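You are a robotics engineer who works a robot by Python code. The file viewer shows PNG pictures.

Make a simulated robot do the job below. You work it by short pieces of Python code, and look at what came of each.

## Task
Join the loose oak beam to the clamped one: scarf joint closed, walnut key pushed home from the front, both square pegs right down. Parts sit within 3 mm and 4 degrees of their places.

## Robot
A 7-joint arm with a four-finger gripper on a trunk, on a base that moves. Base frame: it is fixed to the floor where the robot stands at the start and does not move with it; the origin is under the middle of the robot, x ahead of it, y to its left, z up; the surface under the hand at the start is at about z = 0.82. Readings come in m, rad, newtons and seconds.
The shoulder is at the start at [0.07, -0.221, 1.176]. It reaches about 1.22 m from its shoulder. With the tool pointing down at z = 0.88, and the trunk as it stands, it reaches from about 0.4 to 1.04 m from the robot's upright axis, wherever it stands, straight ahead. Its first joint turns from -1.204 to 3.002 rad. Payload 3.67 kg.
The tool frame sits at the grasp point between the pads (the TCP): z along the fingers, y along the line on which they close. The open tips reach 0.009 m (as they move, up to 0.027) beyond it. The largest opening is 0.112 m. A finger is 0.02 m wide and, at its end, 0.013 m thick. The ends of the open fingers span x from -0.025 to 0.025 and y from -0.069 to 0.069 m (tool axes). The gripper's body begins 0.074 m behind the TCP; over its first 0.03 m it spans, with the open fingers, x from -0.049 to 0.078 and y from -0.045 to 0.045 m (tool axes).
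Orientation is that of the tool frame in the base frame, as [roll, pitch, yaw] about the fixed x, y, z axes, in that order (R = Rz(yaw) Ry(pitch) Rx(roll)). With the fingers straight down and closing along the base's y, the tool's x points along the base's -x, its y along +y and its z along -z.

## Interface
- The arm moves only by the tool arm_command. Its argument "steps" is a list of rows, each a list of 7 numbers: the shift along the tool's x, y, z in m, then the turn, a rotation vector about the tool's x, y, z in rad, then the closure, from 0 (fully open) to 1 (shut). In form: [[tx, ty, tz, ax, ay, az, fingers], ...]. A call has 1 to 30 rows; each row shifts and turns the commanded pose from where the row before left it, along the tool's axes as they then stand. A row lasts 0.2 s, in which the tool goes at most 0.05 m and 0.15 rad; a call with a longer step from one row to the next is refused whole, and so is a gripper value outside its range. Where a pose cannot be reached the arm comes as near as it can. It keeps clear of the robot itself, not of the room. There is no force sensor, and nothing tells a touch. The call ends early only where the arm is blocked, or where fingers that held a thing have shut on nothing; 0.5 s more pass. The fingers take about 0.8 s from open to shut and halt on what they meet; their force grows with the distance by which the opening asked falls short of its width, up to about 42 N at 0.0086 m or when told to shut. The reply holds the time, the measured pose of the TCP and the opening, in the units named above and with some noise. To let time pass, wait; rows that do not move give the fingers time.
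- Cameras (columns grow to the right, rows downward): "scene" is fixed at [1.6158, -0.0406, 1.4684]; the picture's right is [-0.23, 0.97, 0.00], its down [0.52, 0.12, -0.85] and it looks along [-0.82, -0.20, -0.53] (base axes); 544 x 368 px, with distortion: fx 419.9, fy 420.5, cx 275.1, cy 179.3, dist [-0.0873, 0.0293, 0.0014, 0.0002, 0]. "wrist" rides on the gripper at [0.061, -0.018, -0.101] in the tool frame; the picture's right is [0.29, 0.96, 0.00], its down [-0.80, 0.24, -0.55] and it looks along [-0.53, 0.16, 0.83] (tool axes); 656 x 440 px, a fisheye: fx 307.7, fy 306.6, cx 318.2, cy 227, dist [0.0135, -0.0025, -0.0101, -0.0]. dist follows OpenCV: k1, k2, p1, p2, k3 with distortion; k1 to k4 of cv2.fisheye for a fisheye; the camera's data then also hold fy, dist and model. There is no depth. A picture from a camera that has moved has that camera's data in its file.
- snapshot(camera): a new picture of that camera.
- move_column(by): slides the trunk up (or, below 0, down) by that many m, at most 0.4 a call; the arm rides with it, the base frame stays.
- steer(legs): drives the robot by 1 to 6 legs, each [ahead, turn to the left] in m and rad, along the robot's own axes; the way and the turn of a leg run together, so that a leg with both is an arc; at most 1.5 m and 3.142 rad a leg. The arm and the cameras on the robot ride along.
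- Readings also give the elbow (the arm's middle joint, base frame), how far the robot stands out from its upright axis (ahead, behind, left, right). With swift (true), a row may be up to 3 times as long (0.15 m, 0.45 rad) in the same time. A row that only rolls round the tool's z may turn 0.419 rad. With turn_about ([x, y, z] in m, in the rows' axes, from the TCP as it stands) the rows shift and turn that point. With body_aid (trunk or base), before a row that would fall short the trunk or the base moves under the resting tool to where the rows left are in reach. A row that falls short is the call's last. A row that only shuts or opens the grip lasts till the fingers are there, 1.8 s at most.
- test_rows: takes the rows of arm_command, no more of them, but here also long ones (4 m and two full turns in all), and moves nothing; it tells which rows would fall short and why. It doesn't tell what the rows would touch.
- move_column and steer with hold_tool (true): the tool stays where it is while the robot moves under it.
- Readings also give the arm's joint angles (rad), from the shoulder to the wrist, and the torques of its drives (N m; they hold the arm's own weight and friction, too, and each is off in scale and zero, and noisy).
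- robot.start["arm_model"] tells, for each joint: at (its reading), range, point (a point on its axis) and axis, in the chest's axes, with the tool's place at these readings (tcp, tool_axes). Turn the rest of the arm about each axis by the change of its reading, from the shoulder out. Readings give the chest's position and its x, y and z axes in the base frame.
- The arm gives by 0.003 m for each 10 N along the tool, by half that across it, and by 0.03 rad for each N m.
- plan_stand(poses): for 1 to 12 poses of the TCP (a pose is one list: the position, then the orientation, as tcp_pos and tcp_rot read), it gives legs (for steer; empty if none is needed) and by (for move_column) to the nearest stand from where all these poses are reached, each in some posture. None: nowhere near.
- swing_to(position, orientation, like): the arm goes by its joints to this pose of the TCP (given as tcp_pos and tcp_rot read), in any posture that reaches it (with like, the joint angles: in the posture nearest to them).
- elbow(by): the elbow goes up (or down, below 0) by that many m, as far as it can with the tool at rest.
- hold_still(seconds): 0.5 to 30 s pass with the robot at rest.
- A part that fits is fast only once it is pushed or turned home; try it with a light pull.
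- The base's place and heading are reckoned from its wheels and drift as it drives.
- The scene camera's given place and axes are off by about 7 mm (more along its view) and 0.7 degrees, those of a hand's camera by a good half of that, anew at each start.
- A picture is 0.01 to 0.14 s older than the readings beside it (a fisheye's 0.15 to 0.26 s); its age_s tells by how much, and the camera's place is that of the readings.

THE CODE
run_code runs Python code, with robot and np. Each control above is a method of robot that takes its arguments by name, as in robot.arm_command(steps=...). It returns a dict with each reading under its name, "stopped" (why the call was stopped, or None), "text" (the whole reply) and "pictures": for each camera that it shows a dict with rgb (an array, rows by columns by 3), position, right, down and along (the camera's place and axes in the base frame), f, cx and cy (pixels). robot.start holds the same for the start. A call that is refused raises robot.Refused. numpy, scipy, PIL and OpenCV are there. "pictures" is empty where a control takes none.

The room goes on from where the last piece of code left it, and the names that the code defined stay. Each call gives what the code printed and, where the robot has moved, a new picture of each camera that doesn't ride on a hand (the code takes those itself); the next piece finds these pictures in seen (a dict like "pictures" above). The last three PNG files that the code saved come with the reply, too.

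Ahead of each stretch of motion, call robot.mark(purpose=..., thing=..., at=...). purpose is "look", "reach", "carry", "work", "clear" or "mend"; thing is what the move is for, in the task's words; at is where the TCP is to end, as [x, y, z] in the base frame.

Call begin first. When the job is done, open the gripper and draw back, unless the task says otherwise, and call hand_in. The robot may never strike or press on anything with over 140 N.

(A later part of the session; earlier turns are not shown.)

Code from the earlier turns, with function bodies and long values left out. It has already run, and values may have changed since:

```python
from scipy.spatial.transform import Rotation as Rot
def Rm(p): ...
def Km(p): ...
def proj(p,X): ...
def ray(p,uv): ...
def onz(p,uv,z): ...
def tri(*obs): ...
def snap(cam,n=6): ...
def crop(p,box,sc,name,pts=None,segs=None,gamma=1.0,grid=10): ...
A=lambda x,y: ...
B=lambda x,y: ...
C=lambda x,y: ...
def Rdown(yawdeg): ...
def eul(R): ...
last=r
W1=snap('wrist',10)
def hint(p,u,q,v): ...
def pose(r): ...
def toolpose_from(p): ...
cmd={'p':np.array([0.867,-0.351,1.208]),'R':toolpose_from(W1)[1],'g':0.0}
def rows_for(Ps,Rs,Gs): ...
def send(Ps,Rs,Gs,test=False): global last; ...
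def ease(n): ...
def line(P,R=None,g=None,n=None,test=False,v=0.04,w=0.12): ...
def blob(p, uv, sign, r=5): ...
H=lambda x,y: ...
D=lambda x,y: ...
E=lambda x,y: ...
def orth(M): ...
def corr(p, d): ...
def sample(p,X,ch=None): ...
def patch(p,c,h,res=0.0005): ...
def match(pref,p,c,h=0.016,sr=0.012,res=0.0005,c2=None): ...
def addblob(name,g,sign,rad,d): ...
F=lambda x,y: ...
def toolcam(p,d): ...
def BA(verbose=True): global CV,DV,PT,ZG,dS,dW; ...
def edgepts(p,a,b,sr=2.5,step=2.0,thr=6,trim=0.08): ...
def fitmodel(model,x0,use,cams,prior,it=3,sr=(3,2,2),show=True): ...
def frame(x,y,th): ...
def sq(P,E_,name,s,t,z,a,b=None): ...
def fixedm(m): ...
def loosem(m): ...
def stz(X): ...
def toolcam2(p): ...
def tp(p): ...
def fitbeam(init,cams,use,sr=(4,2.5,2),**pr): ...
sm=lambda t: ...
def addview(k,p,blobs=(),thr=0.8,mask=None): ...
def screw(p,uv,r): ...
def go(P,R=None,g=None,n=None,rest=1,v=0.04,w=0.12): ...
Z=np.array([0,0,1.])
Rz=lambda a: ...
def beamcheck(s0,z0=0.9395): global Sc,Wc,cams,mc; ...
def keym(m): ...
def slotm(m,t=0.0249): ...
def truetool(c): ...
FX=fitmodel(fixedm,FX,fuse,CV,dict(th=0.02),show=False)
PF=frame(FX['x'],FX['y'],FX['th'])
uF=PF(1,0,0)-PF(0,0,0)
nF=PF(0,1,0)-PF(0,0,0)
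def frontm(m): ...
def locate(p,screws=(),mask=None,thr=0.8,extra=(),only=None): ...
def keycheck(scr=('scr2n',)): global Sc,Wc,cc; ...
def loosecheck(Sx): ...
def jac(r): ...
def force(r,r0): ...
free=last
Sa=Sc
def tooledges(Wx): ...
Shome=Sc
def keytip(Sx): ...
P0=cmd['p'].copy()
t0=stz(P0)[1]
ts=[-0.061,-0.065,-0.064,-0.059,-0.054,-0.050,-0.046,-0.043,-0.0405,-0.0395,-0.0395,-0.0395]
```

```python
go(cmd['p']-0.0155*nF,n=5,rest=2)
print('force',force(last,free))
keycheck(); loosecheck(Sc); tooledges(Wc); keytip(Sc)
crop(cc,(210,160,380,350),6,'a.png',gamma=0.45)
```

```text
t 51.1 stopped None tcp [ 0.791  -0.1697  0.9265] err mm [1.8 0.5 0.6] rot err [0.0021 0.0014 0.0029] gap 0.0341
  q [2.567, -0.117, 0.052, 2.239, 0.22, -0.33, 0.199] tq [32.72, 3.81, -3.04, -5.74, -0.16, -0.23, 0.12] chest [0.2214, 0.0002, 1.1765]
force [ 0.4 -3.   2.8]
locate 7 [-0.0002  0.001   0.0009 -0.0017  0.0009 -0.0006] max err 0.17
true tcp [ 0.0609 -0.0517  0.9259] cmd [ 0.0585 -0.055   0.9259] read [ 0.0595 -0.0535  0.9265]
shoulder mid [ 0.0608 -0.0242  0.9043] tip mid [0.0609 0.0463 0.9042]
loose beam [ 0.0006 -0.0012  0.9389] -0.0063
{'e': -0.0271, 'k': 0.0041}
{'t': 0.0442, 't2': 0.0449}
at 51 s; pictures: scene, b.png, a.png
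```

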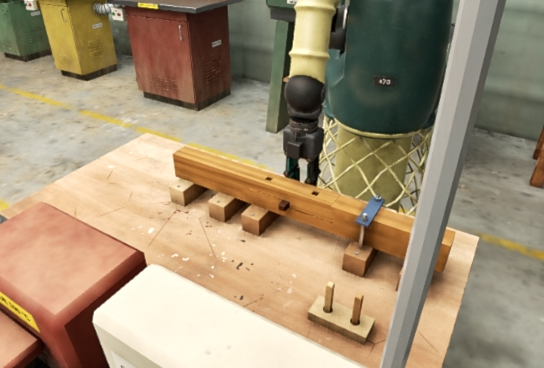

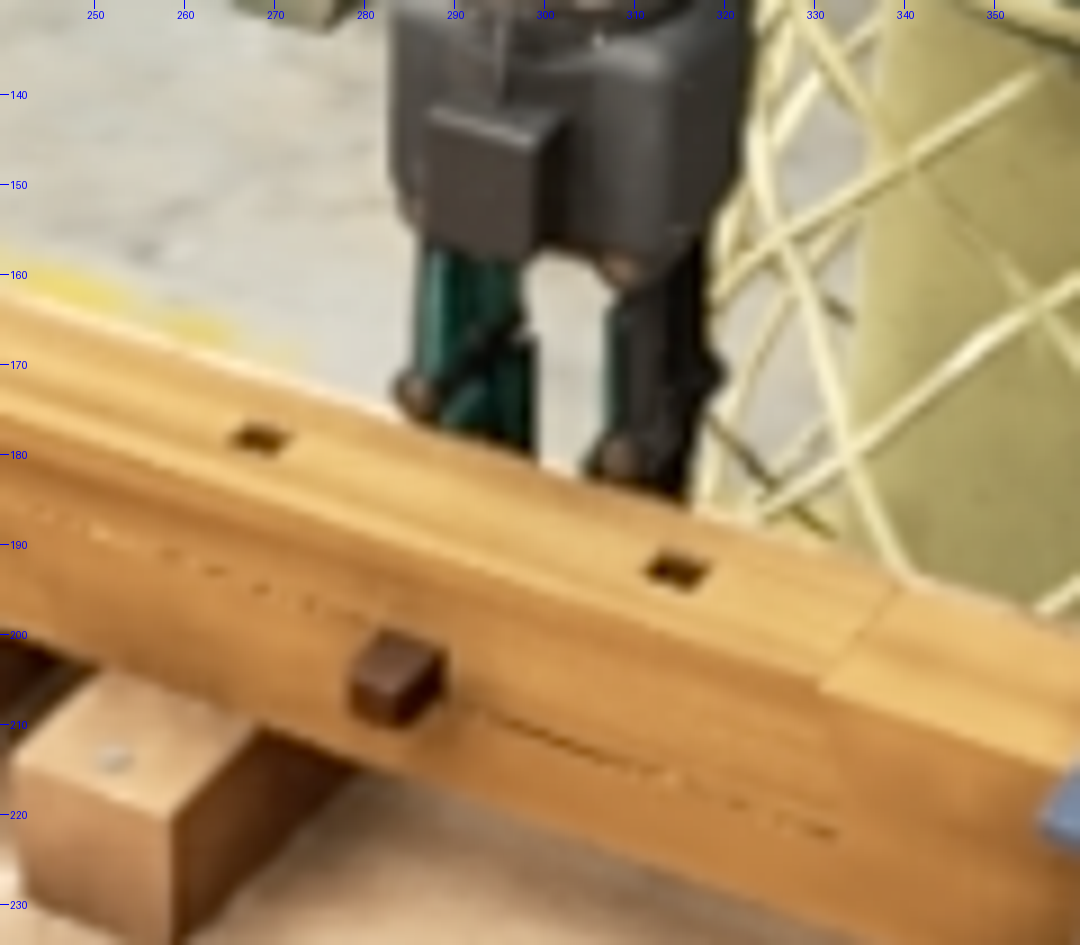

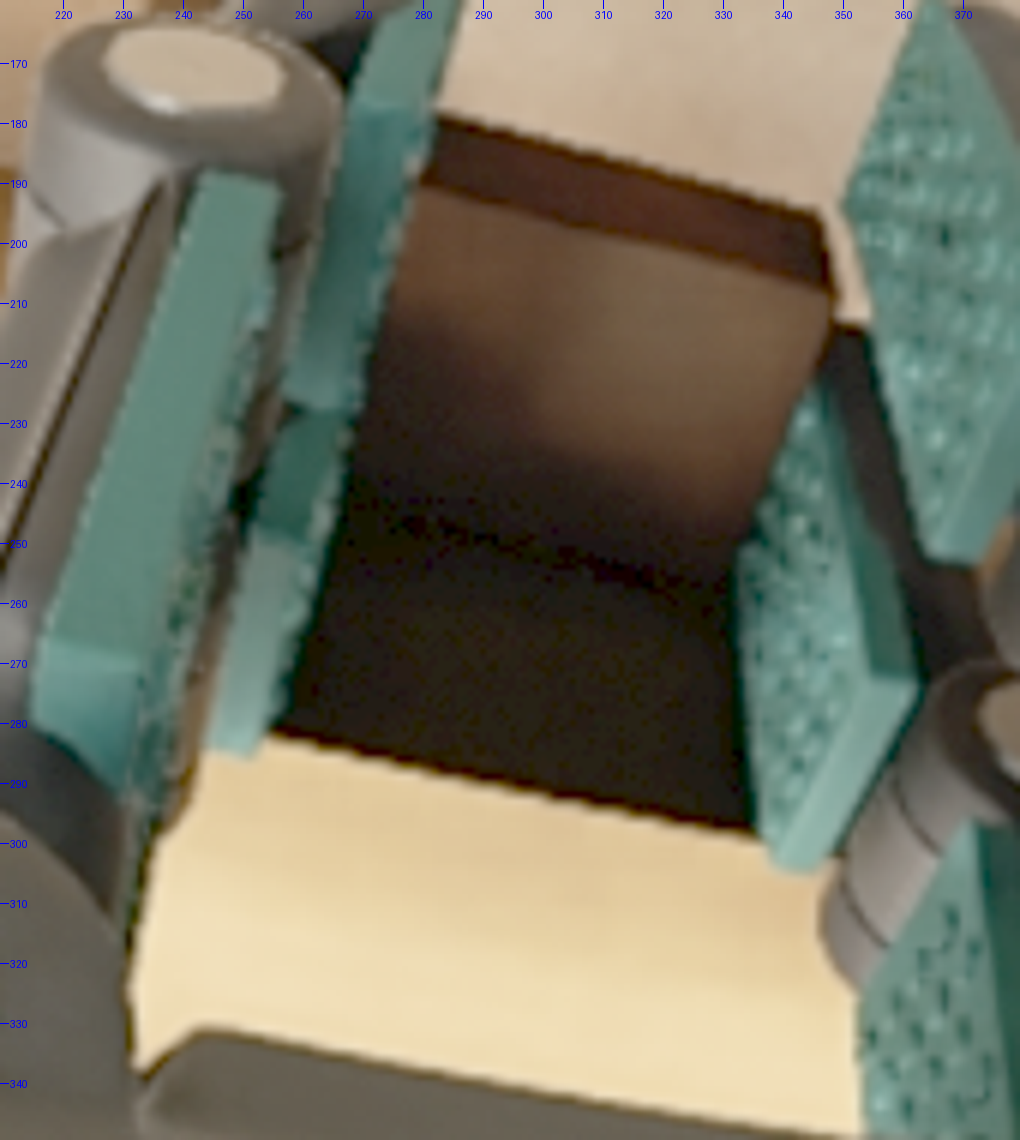

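```python
robot.mark(purpose='mend',thing='walnut key',at=[float(v) for v in PF(0.06,-0.051,0.926)])
go(cmd['p']+0.0075*nF-0.0003*Z,n=4,rest=2)
print('force',force(last,free))
keycheck(); loosecheck(Sc); tooledges(Wc); keytip(Sc)
crop(cc,(0,0,656,440),2,'a.png',gamma=0.7,grid=50)
```

```text
t 52.4 stopped None tcp [ 0.7929 -0.1693  0.9267] err mm [-3.5  3.1  1.1] rot err [0.0018 0.011  0.0009] gap 0.0341
  q [2.562, -0.115, 0.049, 2.227, 0.22, -0.346, 0.199] tq [35.06, 4.34, -5.92, -12.72, -0.42, 2.4, 0.02] chest [0.22, 0.0006, 1.1762]
force [-0.1  8.3  2.3]
locate 7 [ 0.0001  0.0004 -0.0004 -0.0005  0.0015 -0.0002] max err 0.09
true tcp [ 0.0607 -0.0507  0.926 ] cmd [ 0.0585 -0.0475  0.9256] read [ 0.0604 -0.0518  0.9267]
shoulder mid [ 0.0606 -0.0234  0.9042] tip mid [0.0606 0.0471 0.9033]
loose beam [0.001  0.001  0.9389] -0.0003
{'e': -0.0268, 'k': 0.0041}
{'t': 0.0467, 't2': 0.0478}
at 52 s; pictures: scene, b.png, a.png
```

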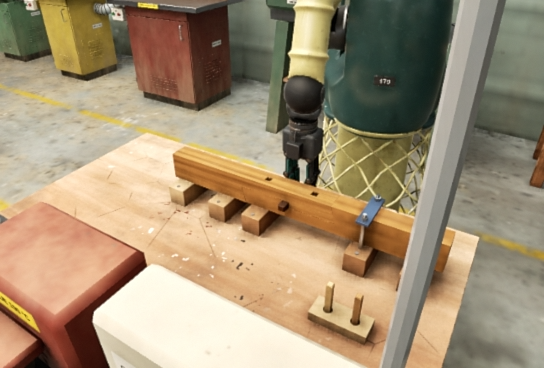

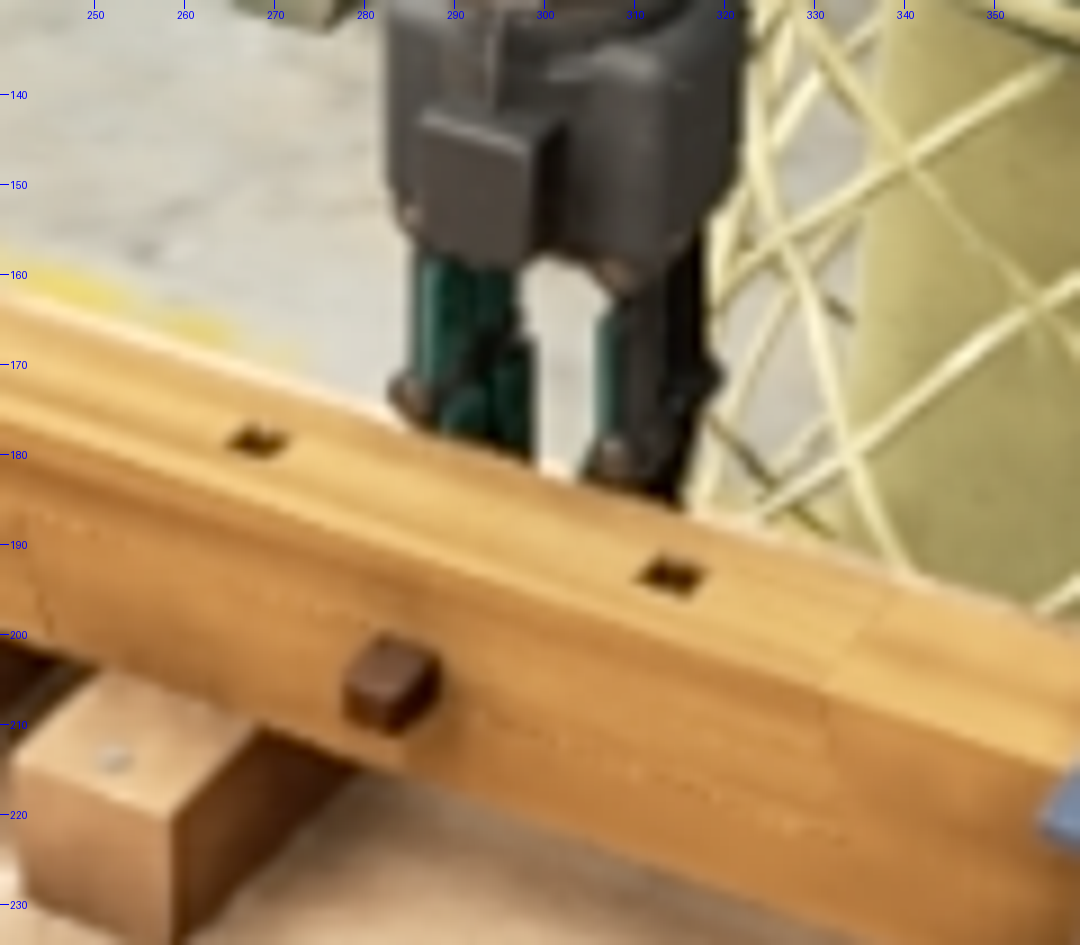

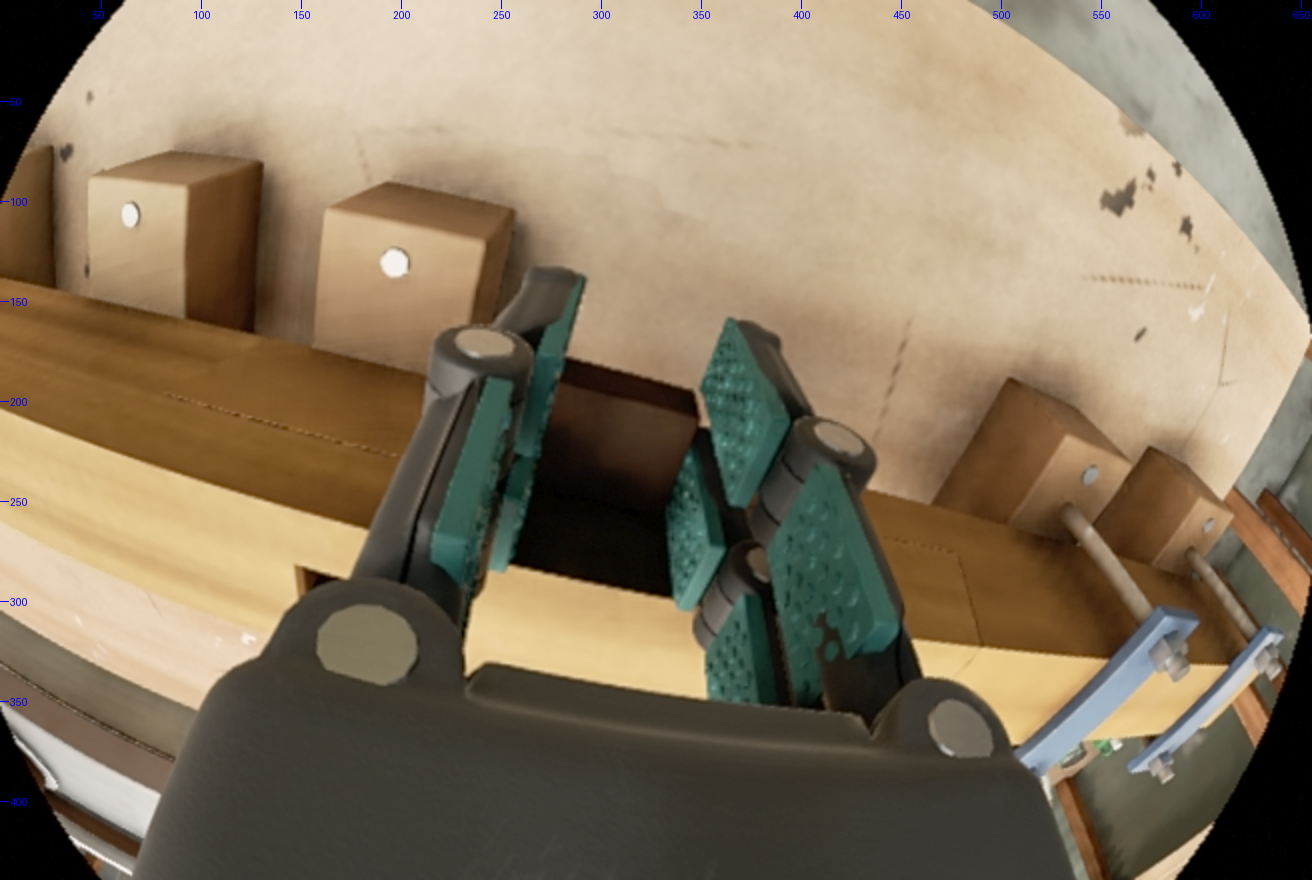

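```python
def pegm(m):
    P0=frame(0,0,m['th']); Q=Rot.from_rotvec(uF*m['ru']+nF*m['rn']).as_matrix(); o=PF(m['s'],m['t'],m['z'])
    P=lambda s,t,z:o+Q@P0(s,t,z); E_={}; a=m['a']/2
    sq(P,E_,'t',0,0,0,m['a'])
    for i,(s_,t_) in enumerate([(-a,-a),(a,-a),(a,a),(-a,a)]): E_['v%d'%i]=(P(s_,t_,-m['l0']),P(s_,t_,-m['l1']))
    return E_
PG={}
for n in ('peg1','peg2'):
    q=stz(PT[n]); m=dict(s=q[0],t=q[1],z=q[2],th=FX['th'],ru=0,rn=0,a=0.0115,l0=0,l1=0.06)
    PG[n]=fitmodel(pegm,m,{'S':['v1','v3','v2','t0'],'W2':['t0','t1','t2','t3','v0','v1','v3'],'W0':['v1','v3','v0']},{'S':corr(Sc,dS),'W2':CV['W2'],'W0':CV['W0']},dict(th=0.2,ru=0.03,rn=0.03,l0=1e-5,l1=1e-5),sr=(1.6,1.3,1.2))
sg=list(pegm(PG['peg1']).values())+list(pegm(PG['peg2']).values())
crop(CV['W2'],(510,10,620,80),11,'a.png',segs=sg)
crop(corr(Sc,dS),(300,272,385,350),12,'b.png',segs=sg)
```

```text
S:v1(11) -0.19/0.14; S:v3(11) 0.01/0.15; S:v2(11) 0.09/0.05; S:t0(2) -0.07/0.05; W2:t0(2) 0.00/0.24; W2:t1(3) 0.50/0.20; W2:t2(3) -0.16/0.32; W2:t3(4) 0.19/0.13; W2:v0(14) -0.08/0.09; W2:v1(12) 0.02/0.26; W2:v3(12) 0.15/0.11; W0:v1(10) 0.11/0.09; W0:v3(10) -0.05/0.14; W0:v0(10) -0.41/0.15;
{'s': 0.2514, 't': 0.1988, 'z': 0.9071, 'th': 0.3111, 'ru': -0.0052, 'rn': 0.0022, 'a': 0.0116, 'l0': 0.0, 'l1': 0.06}
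S:v1(11) -0.08/0.08; S:v3(11) -0.09/0.19; S:v2(2) 0.08/0.10; S:t0(2) 0.01/0.31; W2:t0(1) -0.45/0.00; W2:t1(4) 0.25/0.22; W2:t2(2) -0.32/0.11; W2:t3(4) 0.09/0.11; W2:v0(4) 0.11/0.07; W2:v1(14) -0.05/0.09; W2:v3(12) 0.17/0.10; W0:v1(9) 0.10/0.10; W0:v3(9) -0.20/0.09; W0:v0(9) -0.31/0.09;
{'s': 0.3063, 't': 0.199, 'z': 0.9066, 'th': 0.3233, 'ru': 0.0003, 'rn': -0.0017, 'a': 0.0114, 'l0': -0.0, 'l1': 0.06}
at 52 s; pictures: a.png, b.png
```

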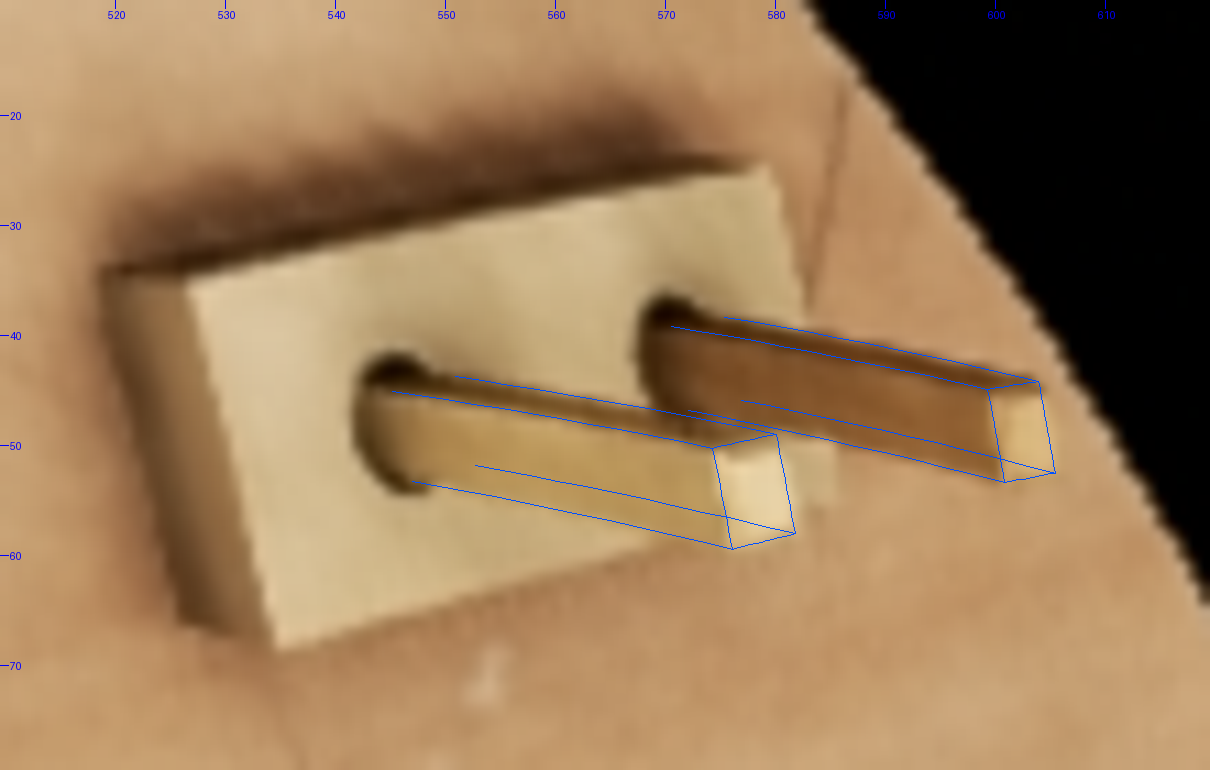

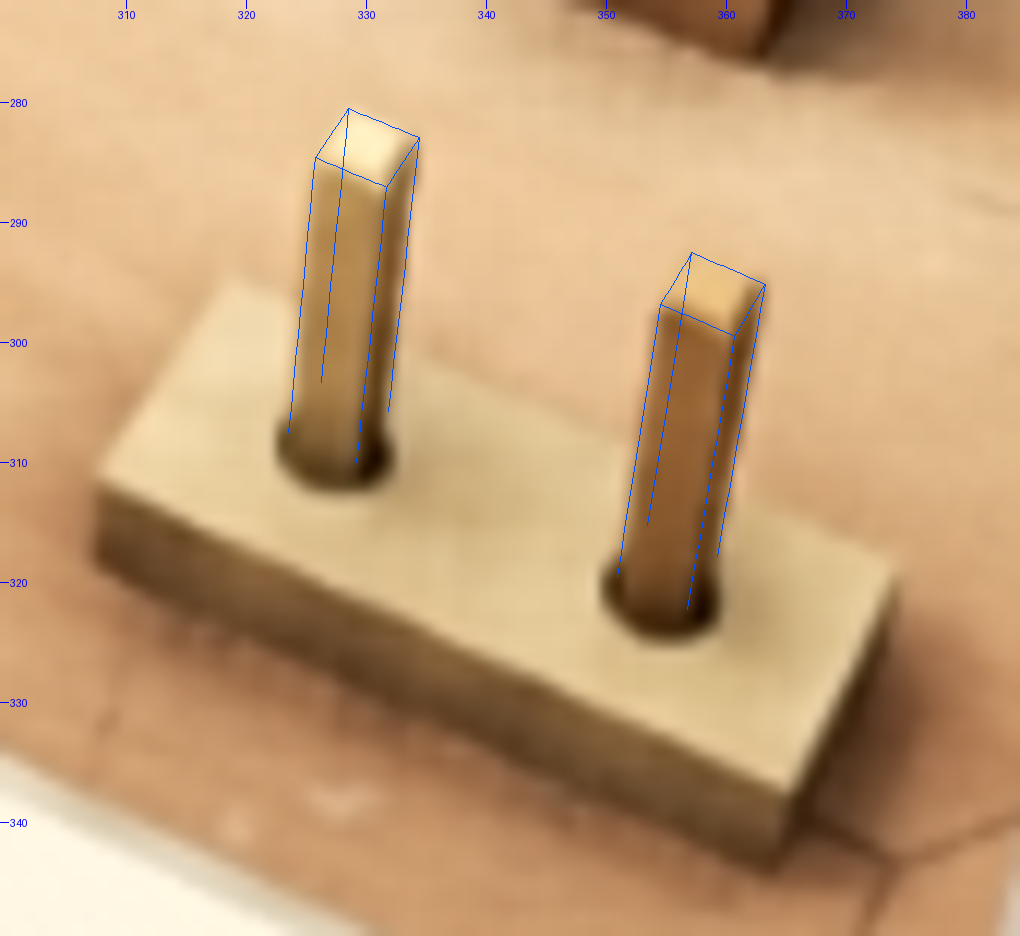

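```python
robot.mark(purpose='clear',thing='walnut key',at=[float(v) for v in PF(0.06,-0.06,0.99)])
Pa=cmd['p']-0.0035*nF
send([Pa,Pa],[cmd['R']]*2,[1.0,0.56])
yawP=-np.degrees(FX['th']); RP=Rdown(yawP)
from scipy.interpolate import BPoly
def bez(ctrl,n):
    ctrl=np.array(ctrl); b=BPoly(ctrl[:,None,:],[0,1]); tt=np.linspace(0,1,400); X=b(tt)
    L=np.concatenate([[0],np.cumsum(np.linalg.norm(np.diff(X,axis=0),axis=1))]); t=np.arange(1,n+1)/n; e=0.25*t+0.75*sm(t)
    return list(b(np.interp(e*L[-1],L,tt)))
g1=PG['peg1']
Pb=PF(g1['s']-0.001,g1['t']+0.015,0.945)
Ps=bez([Pa,PF(0.0585,-0.075,0.96),PF(0.0585,-0.085,1.05),PF(0.16,0.07,1.02),PF(0.25,0.21,1.0),Pb],16)
print(np.array([stz(p) for p in Ps]))
Ps+=Ps[-1:]*2; Gs=[0.56+0.12*sm((k-5)/4) for k in range(len(Ps))]
robot.mark(purpose='reach',thing='first square peg',at=[float(v) for v in PF(g1['s'],g1['t']+0.015,0.9175)])
t=robot.test_rows(steps=rows_for(Ps,[RP]*len(Ps),Gs))['text']; print(t)
ok=all(stz(p)[1]<-0.052 or stz(p)[1]>0.08 or p[2]>0.985 for p in Ps); print(ok)
if ok and 'every row is in reach' in t:
    send(Ps,[RP]*len(Ps),Gs)
    W12=snap('wrist',8); S12=snap('scene',8); loosecheck(S12); keytip(S12)
    c12=corr(W12,dW)
    crop(c12,(0,0,656,440),2,'w.png',grid=50,segs=sg,gamma=0.8)
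    crop(corr(S12,dS),(220,150,400,350),5,'b.png',gamma=0.8)
```

```text
t 53.1 stopped None tcp [ 0.7949 -0.1702  0.9245] err mm [ 1.9  1.2 -1.1] rot err [-0.0003  0.0011  0.0009] gap 0.049
  q [2.564, -0.119, 0.049, 2.231, 0.22, -0.335, 0.201] tq [33.63, 3.55, -3.26, -7.98, -0.18, 0.38, -0.03] chest [0.223, -0.0002, 1.1772]
[[ 0.0586 -0.0559  0.9342]
 [ 0.0598 -0.0608  0.9496]
 [ 0.065  -0.0599  0.9704]
 [ 0.0767 -0.0474  0.9899]
 [ 0.093  -0.026   1.0025]
 [ 0.1114 -0.      1.0093]
 [ 0.1307  0.0283  1.0119]
 [ 0.1503  0.0576  1.0113]
 [ 0.1697  0.087   1.0082]
 [ 0.1883  0.1154  1.0032]
 [ 0.2056  0.1422  0.9964]
 [ 0.2211  0.1663  0.9881]
 [ 0.2341  0.1868  0.9782]
 [ 0.2438  0.2024  0.9668]
 [ 0.2492  0.2114  0.9545]
 [ 0.2504  0.2138  0.945 ]]
every row is in reach
True
t 57.0 stopped None tcp [ 1.1042 -0.0688  0.9448] err mm [ 0.7 -0.3 -0.2] rot err [-0.0007 -0.004  -0.0052] gap 0.0358
  q [2.217, -0.223, 0.016, 1.349, 0.159, -0.859, 0.396] tq [51.23, 7.4, -3.67, -14.45, -0.2, 0.24, -0.11] chest [0.2231, -0.0003, 1.1767]
loose beam [0.001  0.001  0.9389] -0.0002
{'t': 0.0484, 't2': 0.0479}
at 57 s; pictures: scene, w.png, b.png
```

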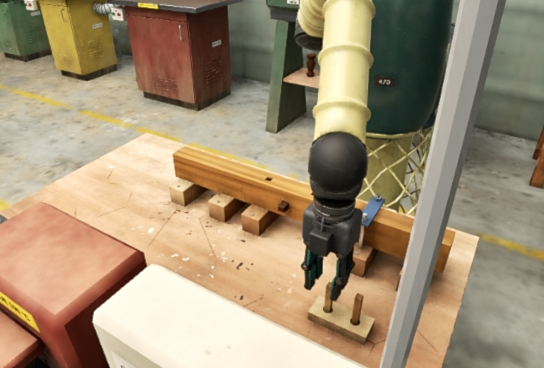

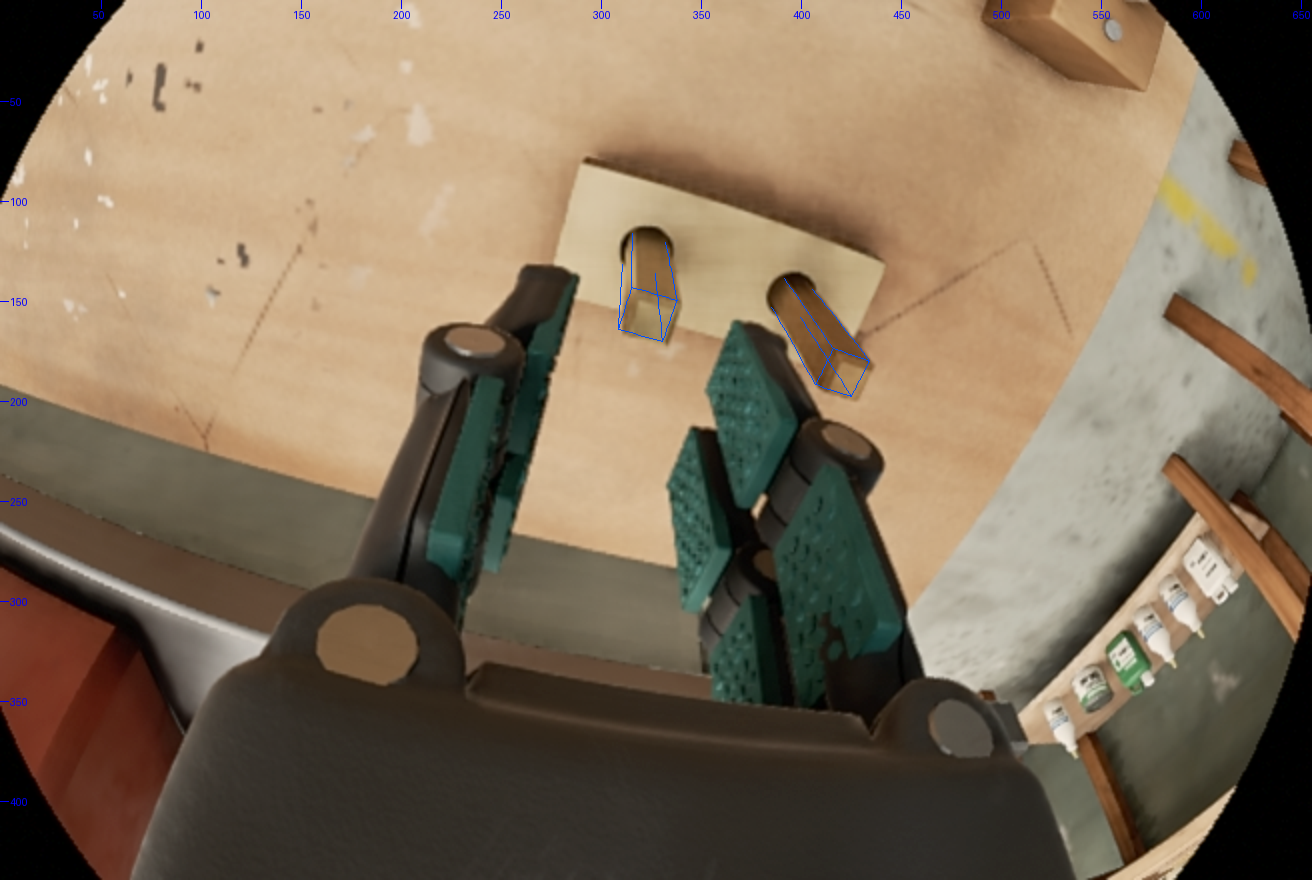

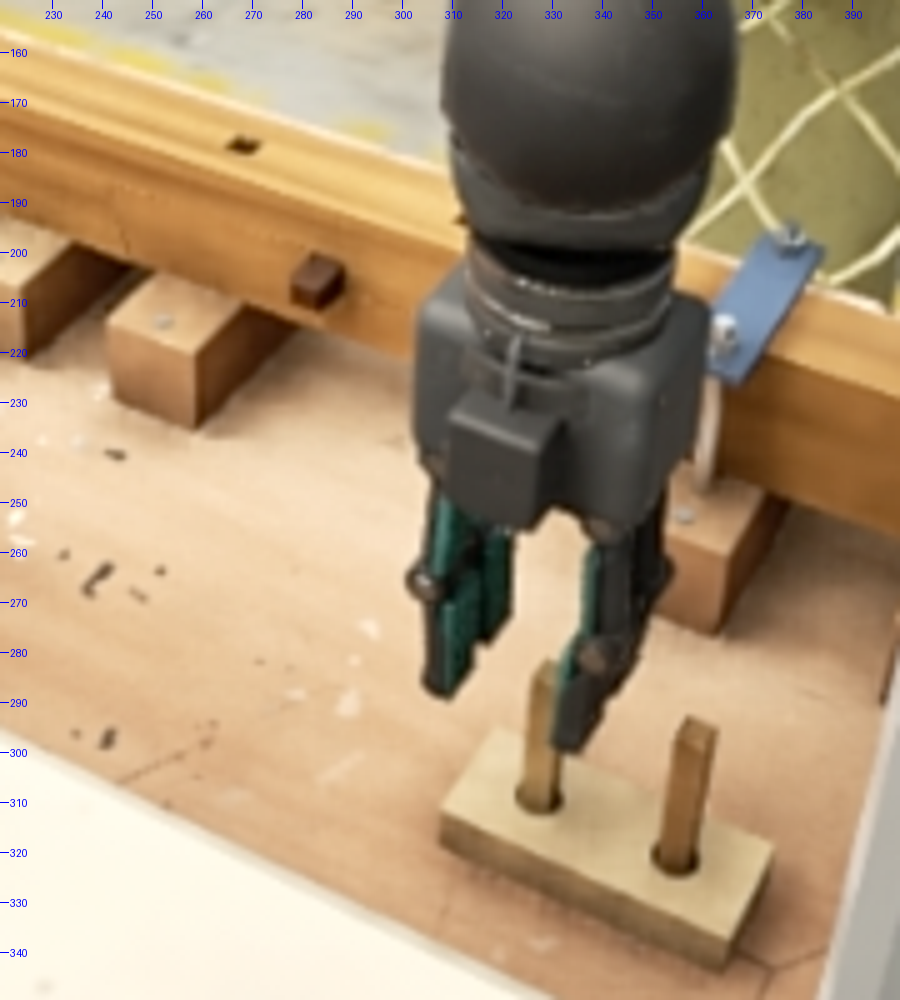

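```python
X4,e=tri((CV['W1'],screw(W1,E(781,817),5)),(CV['S'],A(1181,618))); print(X4,e)
c12=locate(W12,extra=[(X4,screw(W12,H(1113,30),9))])
pt_,Rt_=truetool(c12); print('true tcp',stz(pt_),'cmd',stz(cmd['p']),Rot.from_matrix(Rt_@cmd['R'].T).as_rotvec())
for n in ('peg1','peg2'):
    PG[n]=fitmodel(pegm,PG[n],{'S':['v1','v3','v2','t0'],'W2':['t0','t1','t2','t3','v0','v1','v3'],'W':['t0','t1','t2','t3','v1','v3','v0']},{'S':corr(Sc,dS),'W2':CV['W2'],'W':c12},dict(th=0.2,ru=0.03,rn=0.03,l0=1e-5,l1=1e-5),sr=(2.2,1.5,1.2))
    g=PG[n]; print('top in tool',Rt_.T@(PF(g['s'],g['t'],g['z'])-pt_))
sg=list(pegm(PG['peg1']).values())+list(pegm(PG['peg2']).values())
crop(c12,(290,95,450,215),8,'a.png',segs=sg)
```

```text
[ 0.9547 -0.0224  0.8706] [array([-0.3, -0. ]), array([ 0.2, -0.1])]
locate 4 [-0.0258 -0.0757  0.0374 -0.0016  0.0012 -0.2168] max err 5.12
true tcp [0.2146 0.1827 0.8717] cmd [0.2504 0.2138 0.945 ] [-0.1212 -0.0028  0.1743]
S:v1(11) -0.09/0.11; S:v3(11) 0.01/0.21; S:v2(11) 0.10/0.15; S:t0(3) 0.31/0.38; W2:t0(1) -0.11/0.00; W2:t1(2) 0.68/0.15; W2:t2(3) -0.19/0.33; W2:t3(4) 0.17/0.17; W2:v0(15) -0.11/0.07; W2:v1(12) -0.00/0.08; W2:v3(13) 0.19/0.11; W:t0(3) 0.01/0.25; W:t1(3) -0.21/0.68; W:t2(4) -0.17/0.53; W:t3(4) -0.26/0.53; W:v1(4) 0.27/0.47; W:v3(22) -0.02/0.38; W:v0(17) -0.04/0.43;
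{'s': 0.2519, 't': 0.1991, 'z': 0.9063, 'th': 0.3214, 'ru': 0.0021, 'rn': -0.0155, 'a': 0.0115, 'l0': 0.0, 'l1': 0.06}
top in tool [-0.0237  0.0297 -0.0376]
S:v1(11) 0.08/0.12; S:v3(11) 0.00/0.23; S:v2(2) 0.20/0.15; S:t0(2) -0.12/0.43; W2:t0(2) 0.54/0.18; W2:t1(4) 0.20/0.11; W2:t2(2) -0.05/0.13; W2:t3(4) 0.11/0.12; W2:v0(10) -0.14/0.24; W2:v1(14) -0.07/0.25; W2:v3(12) -0.03/0.25; W:t1(2) -0.00/0.15; W:v1(2) 0.36/0.10; W:v3(3) -0.08/0.39; W:v0(16) 0.11/0.39;
{'s': 0.3065, 't': 0.1986, 'z': 0.9063, 'th': 0.2911, 'ru': -0.0207, 'rn': -0.0132, 'a': 0.0116, 'l0': 0.0, 'l1': 0.06}
top in tool [-0.0327  0.0832 -0.0437]
at 57 s; pictures: a.png
```

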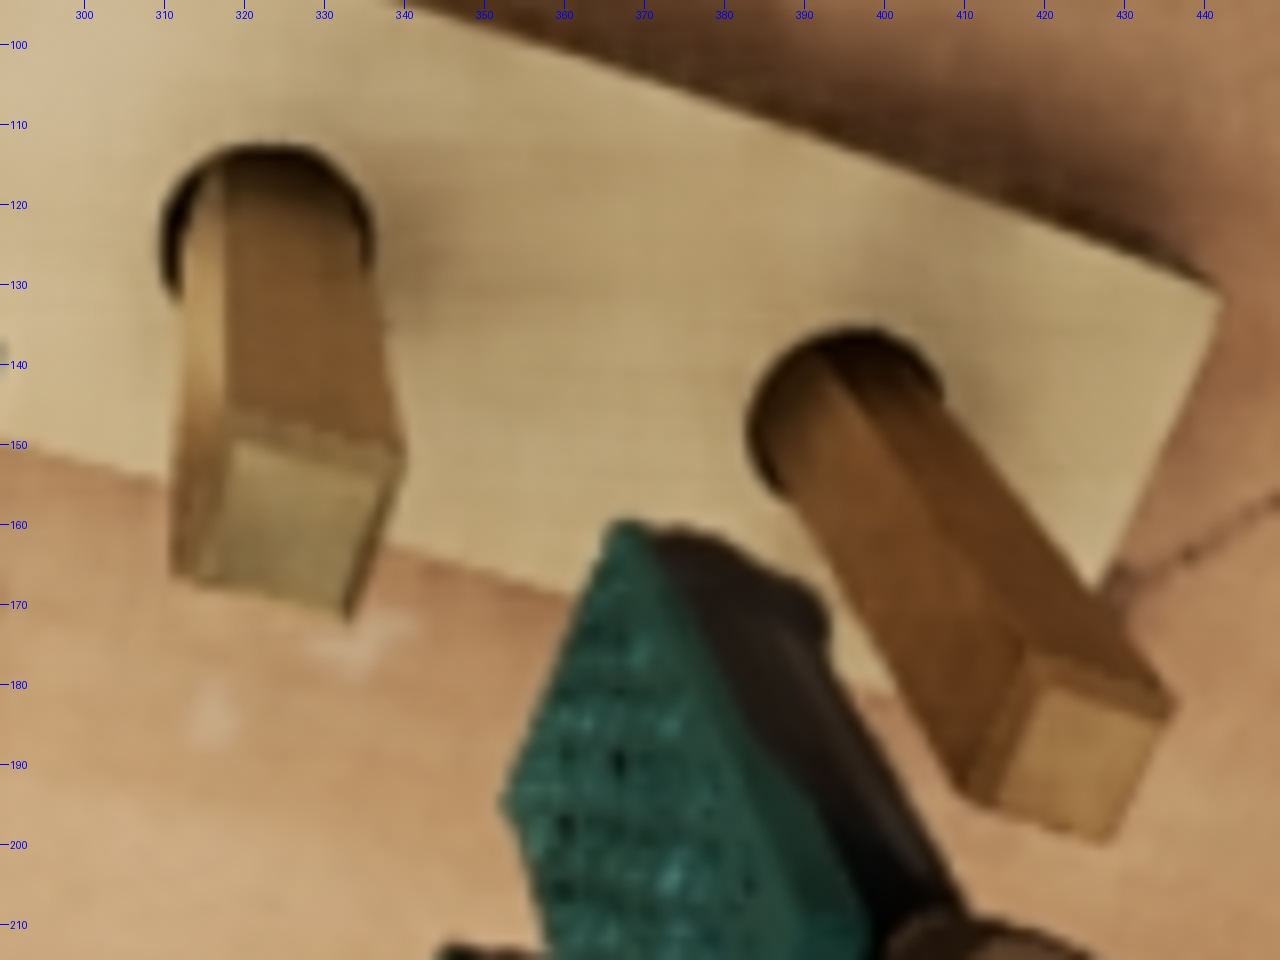

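```python
c0=corr(W12,dW); ex=[]
for u in [(418,125),(242,254),(213,293),(406,67),(363,134),(193,86),(105,201),(88,156),(199,46),(160,88)]:
    X=onz(c0,H(*u),ZG['table']); Xs=[]
    for k in ('W1','W2'):
        v,m_=match(c0,CV[k],X,sr=0.005,h=0.014)
        if m_>0.8: Xs.append(onz(CV[k],v,ZG['table']))
    if Xs: ex.append((np.mean(Xs,0),H(*u)))
c12=locate(W12,extra=ex)
pt_,Rt_=truetool(c12); print('true tcp',stz(pt_),'cmd',stz(cmd['p']),Rot.from_matrix(Rt_@cmd['R'].T).as_rotvec())
def pegm(m):
    P0=frame(0,0,m['th']); Q=Rot.from_rotvec(uF*m['ru']+nF*m['rn']).as_matrix(); o=PF(m['s'],m['t'],m['z'])
    P=lambda s,t,z:o+Q@P0(s,t,z); E_={}; a=m['a']/2
    sq(P,E_,'t',0,0,0,m['at']); sq(P,E_,'b',0,0,-m['l1'],m['a'])
    for i,(s_,t_) in enumerate([(-a,-a),(a,-a),(a,a),(-a,a)]): E_['v%d'%i]=(P(s_,t_,-m['l0']),P(s_,t_,-m['l1']))
    return E_
for n,s_ in (('peg1',0.2514),('peg2',0.3063)):
    m=dict(s=s_,t=0.199,z=0.9085,th=FX['th'],ru=0,rn=0,a=0.0117,at=0.009,l0=0.003,l1=0.06)
    PG[n]=fitmodel(pegm,m,{'S':['v1','v3','v2','t0'],'W2':['t0','t1','t2','t3','v0','v1','v3'],'W':['t0','t1','t2','t3','v1','v3','v0']},{'S':corr(Sc,dS),'W2':CV['W2'],'W':c12},dict(th=0.2,ru=0.03,rn=0.03,l0=1e-5,l1=1e-5),sr=(2.2,1.5,1.2))
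    g=PG[n]; print('top in tool',Rt_.T@(PF(g['s'],g['t'],g['z'])-pt_))
sg=list(pegm(PG['peg1']).values())+list(pegm(PG['peg2']).values())
crop(c12,(290,95,450,215),8,'a.png',segs=sg)
```

```text
locate 10 [-0.0011 -0.0006  0.0003  0.0002  0.0003 -0.0001] max err 0.25
true tcp [0.2499 0.2154 0.9439] cmd [0.2504 0.2138 0.945 ] [-0.0018 -0.0027 -0.0065]
S:v1(10) -0.38/0.18; S:v3(10) -0.01/0.11; S:v2(10) -0.03/0.05; S:t0(2) -0.16/0.00; W2:t0(2) 0.54/0.05; W2:t1(3) -0.04/0.29; W2:t2(3) -0.48/0.38; W2:t3(2) 0.00/0.05; W2:v0(14) -0.09/0.09; W2:v1(12) 0.08/0.16; W2:v3(13) -0.05/0.11; W:t0(9) 0.09/0.16; W:t1(8) -0.03/0.17; W:t2(6) 0.18/0.23; W:t3(8) -0.09/0.30; W:v1(12) -0.22/0.40; W:v3(16) 0.11/0.30; W:v0(13) 0.01/0.10;
{'s': 0.2516, 't': 0.1994, 'z': 0.9092, 'th': 0.3194, 'ru': 0.0046, 'rn': 0.0032, 'a': 0.0117, 'at': 0.0091, 'l0': 0.003, 'l1': 0.06}
top in tool [0.0162 0.0016 0.0347]
S:v1(10) 0.06/0.11; S:v3(10) 0.02/0.08; S:v2(1) -0.09/0.00; S:t0(2) -0.10/0.44; W2:t0(2) 0.36/0.05; W2:t1(1) -0.95/0.00; W2:t2(2) -0.58/0.10; W2:t3(2) 0.14/0.02; W2:v0(12) -0.02/0.10; W2:v1(14) -0.02/0.11; W2:v3(12) -0.16/0.31; W:t0(8) -0.09/0.15; W:t1(8) -0.07/0.14; W:t2(7) 0.18/0.12; W:t3(8) 0.03/0.19; W:v1(21) -0.00/0.25; W:v3(22) 0.00/0.13; W:v0(19) -0.06/0.34;
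{'s': 0.3062, 't': 0.1993, 'z': 0.9102, 'th': 0.3003, 'ru': 0.0028, 'rn': 0.0002, 'a': 0.0116, 'at': 0.0095, 'l0': 0.003, 'l1': 0.06}
top in tool [0.0166 0.0562 0.0337]
at 57 s; pictures: a.png
```

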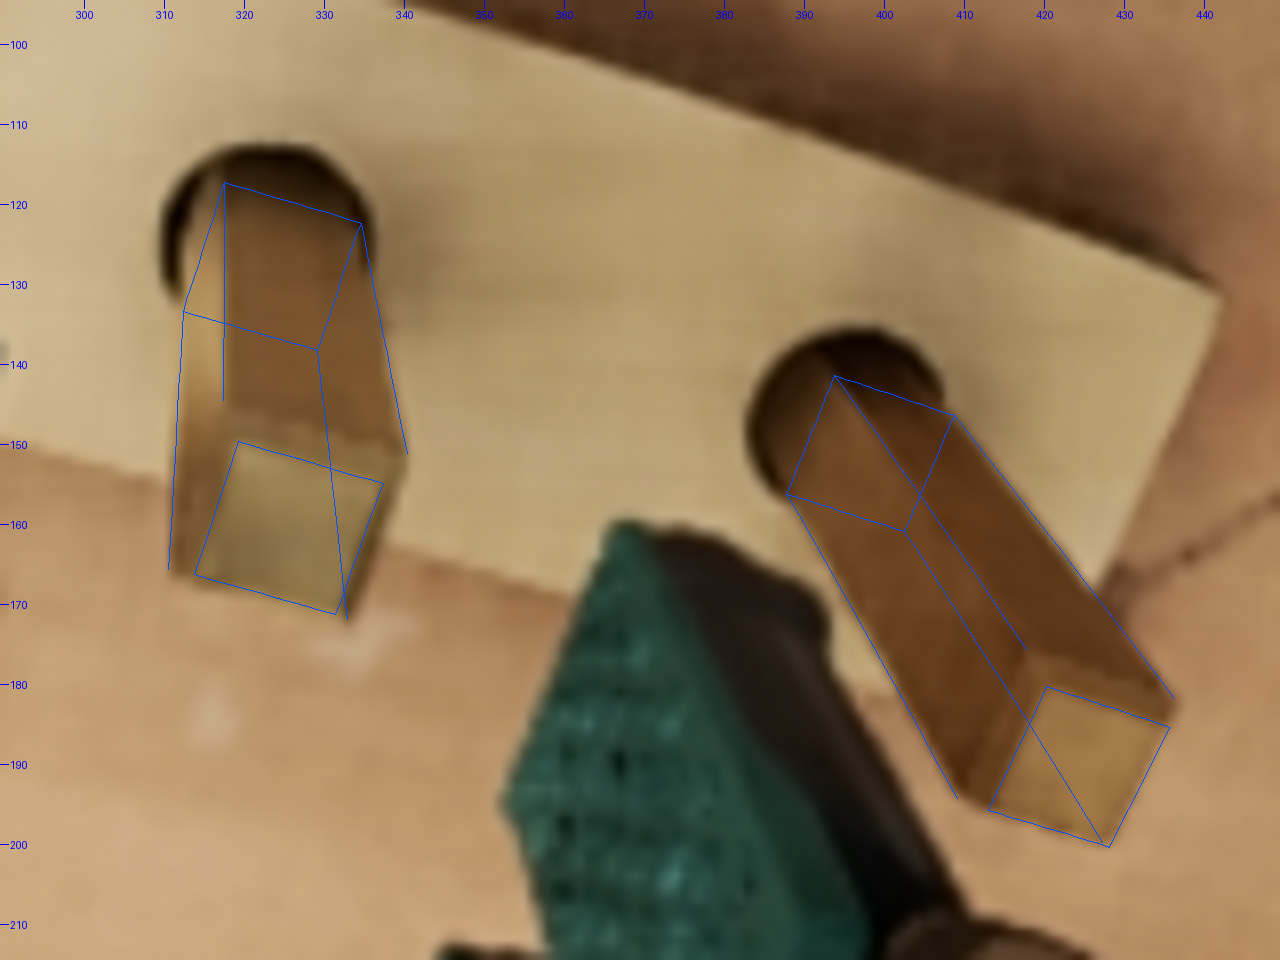

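```python
go(cmd['p']+0.0016*uF-0.0008*nF-0.0257*Z,g=0.78,n=3,rest=0)
send([cmd['p']],[cmd['R']],[1.0])
grip1=cmd['p'].copy()
W13=snap('wrist',8)
crop(W13,(250,80,410,240),6,'a.png',gamma=0.8)
if 0.008<last['finger_gap']<0.014:
    robot.mark(purpose='carry',thing='first square peg',at=[float(v) for v in PF(0,0.015,0.968)])
    go(cmd['p']+0.045*Z,n=4,rest=1)
    W14=snap('wrist',8); S14=snap('scene',8)
    crop(W14,(250,80,410,240),6,'b.png',gamma=0.8)
    crop(corr(S14,dS),(290,230,385,350),9,'c.png',gamma=0.8)
```

```text
t 58.0 stopped None tcp [ 1.1041 -0.0662  0.9188] err mm [ 0.9  0.6 -0.5] rot err [-0.     -0.0021 -0.0052] gap 0.0243
  q [2.183, -0.227, 0.014, 1.344, 0.159, -0.831, 0.4] tq [51.73, 6.62, -3.18, -13.88, -0.15, 0.25, 0.02] chest [0.2233, -0.0002, 1.1767]
t 58.5 stopped None tcp [ 1.1037 -0.0663  0.9199] err mm [0.5 0.5 0.6] rot err [-0.     -0.0021 -0.0052] gap 0.012
  q [2.183, -0.227, 0.014, 1.344, 0.159, -0.833, 0.4] tq [50.96, 7.1, -3.32, -14.09, -0.14, 0.16, -0.06] chest [0.2231, -0.0002, 1.1767]
t 59.8 stopped None tcp [ 1.105  -0.0664  0.9636] err mm [ 1.8  0.4 -0.7] rot err [ 0.0012 -0.0014 -0.0062] gap 0.012
  q [2.239, -0.223, 0.019, 1.346, 0.157, -0.885, 0.4] tq [50.51, 6.46, -3.32, -15.0, -0.13, 0.1, -0.01] chest [0.2234, -0.0003, 1.1767]
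at 60 s; pictures: scene, a.png, b.png, c.png
```

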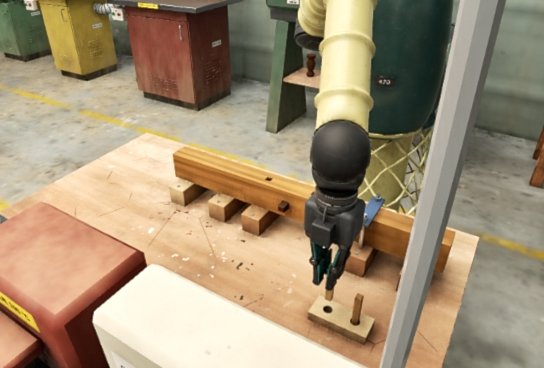

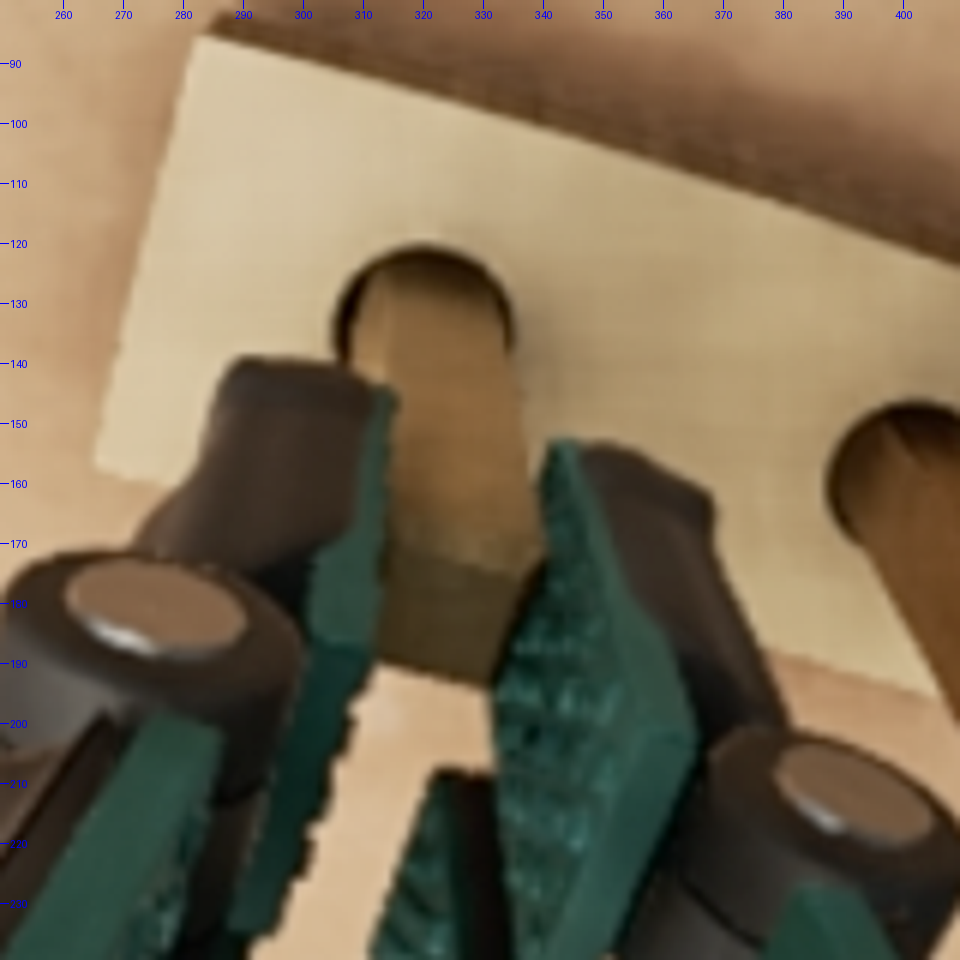

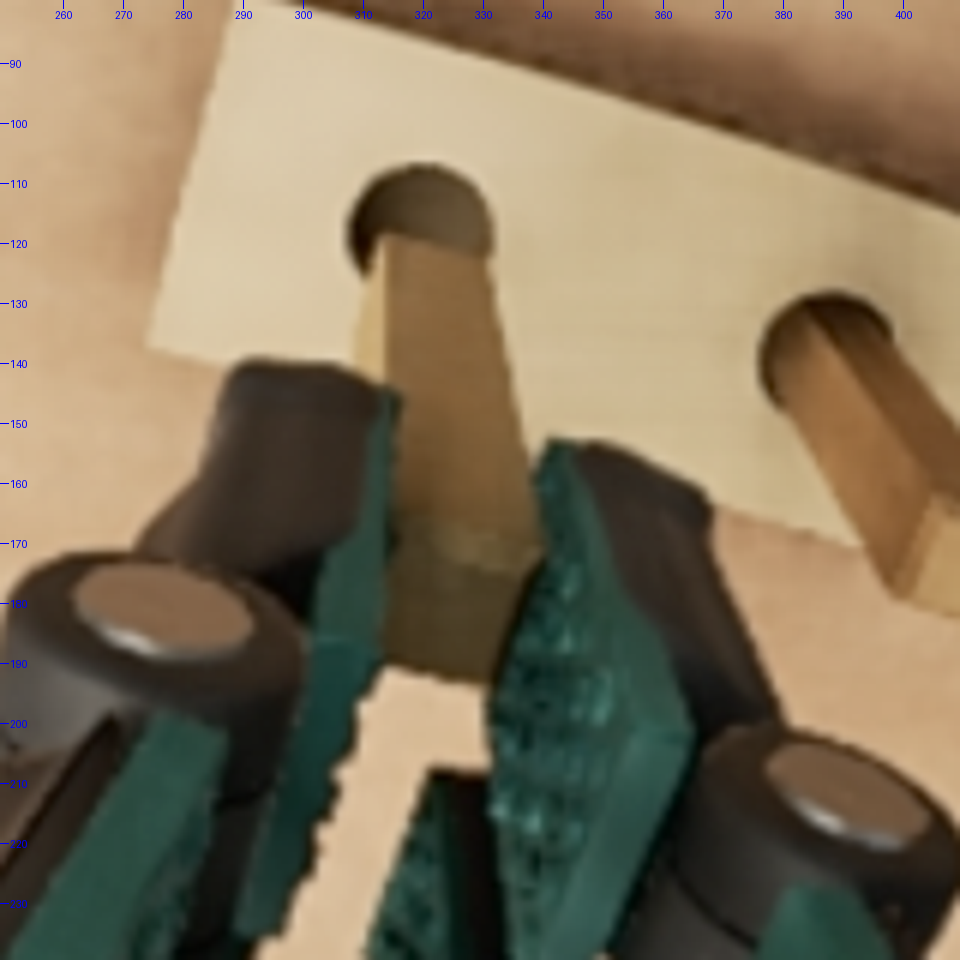

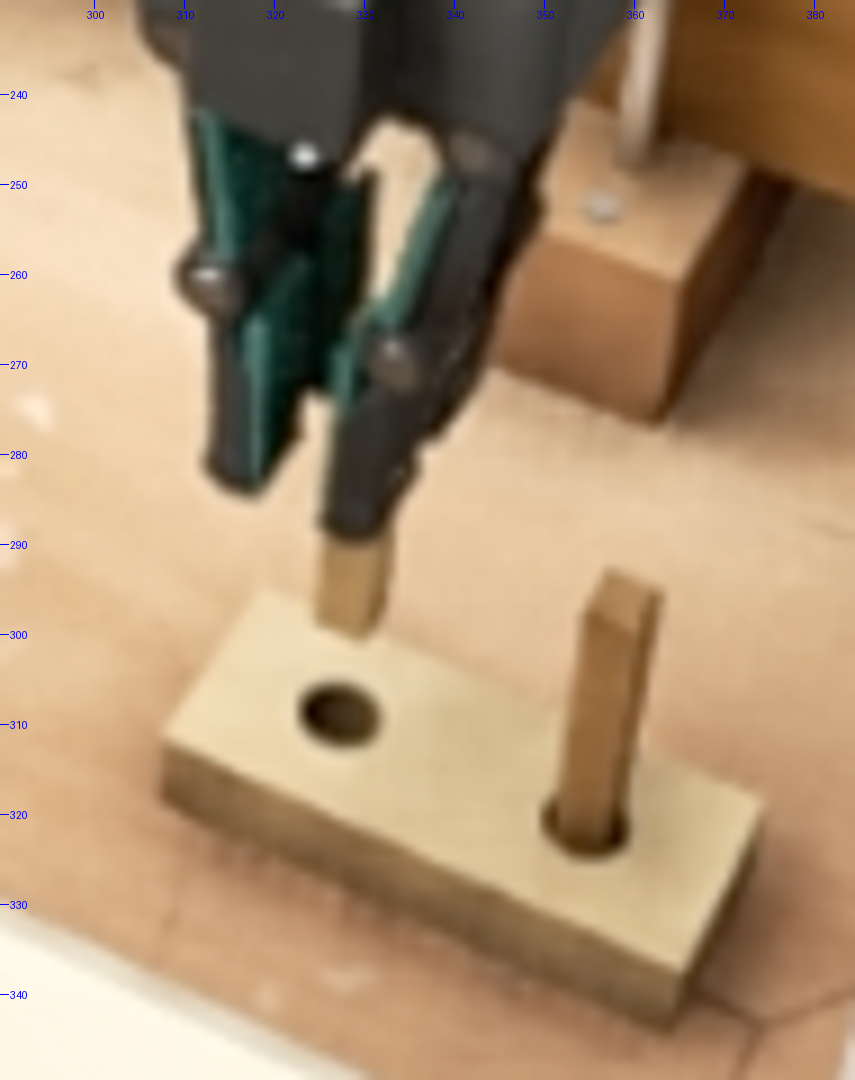

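```python
Pa=cmd['p'].copy(); Pb=PF(-0.001,0.0145,1.048)
Ps=bez([Pa,Pa+0.09*Z-0.03*uF-0.02*nF,PF(0.03,0.05,1.085),Pb],12); Ps+=Ps[-1:]*2
send(Ps,[RP]*len(Ps),[1.0]*len(Ps))
W15=snap('wrist',8); S15=snap('scene',8)
crop(corr(W15,dW),(0,0,656,440),2,'w.png',grid=50,pts=[PT[k] for k in PT],gamma=0.8)
crop(W15,(270,80,380,200),8,'a.png',gamma=0.8)
crop(corr(S15,dS),(235,115,305,195),12,'b.png',gamma=0.8)
```

```text
t 62.7 stopped None tcp [ 0.8374 -0.2479  1.0474] err mm [-0.1 -0.  -0.6] rot err [ 0.0009 -0.0024 -0.0062] gap 0.012
  q [2.735, -0.019, -0.066, 2.117, 0.073, -0.62, 0.197] tq [30.87, -1.18, -1.81, -12.05, -0.2, 0.12, -0.02] chest [0.2229, -0.0003, 1.1767]
at 63 s; pictures: scene, w.png, a.png, b.png
```

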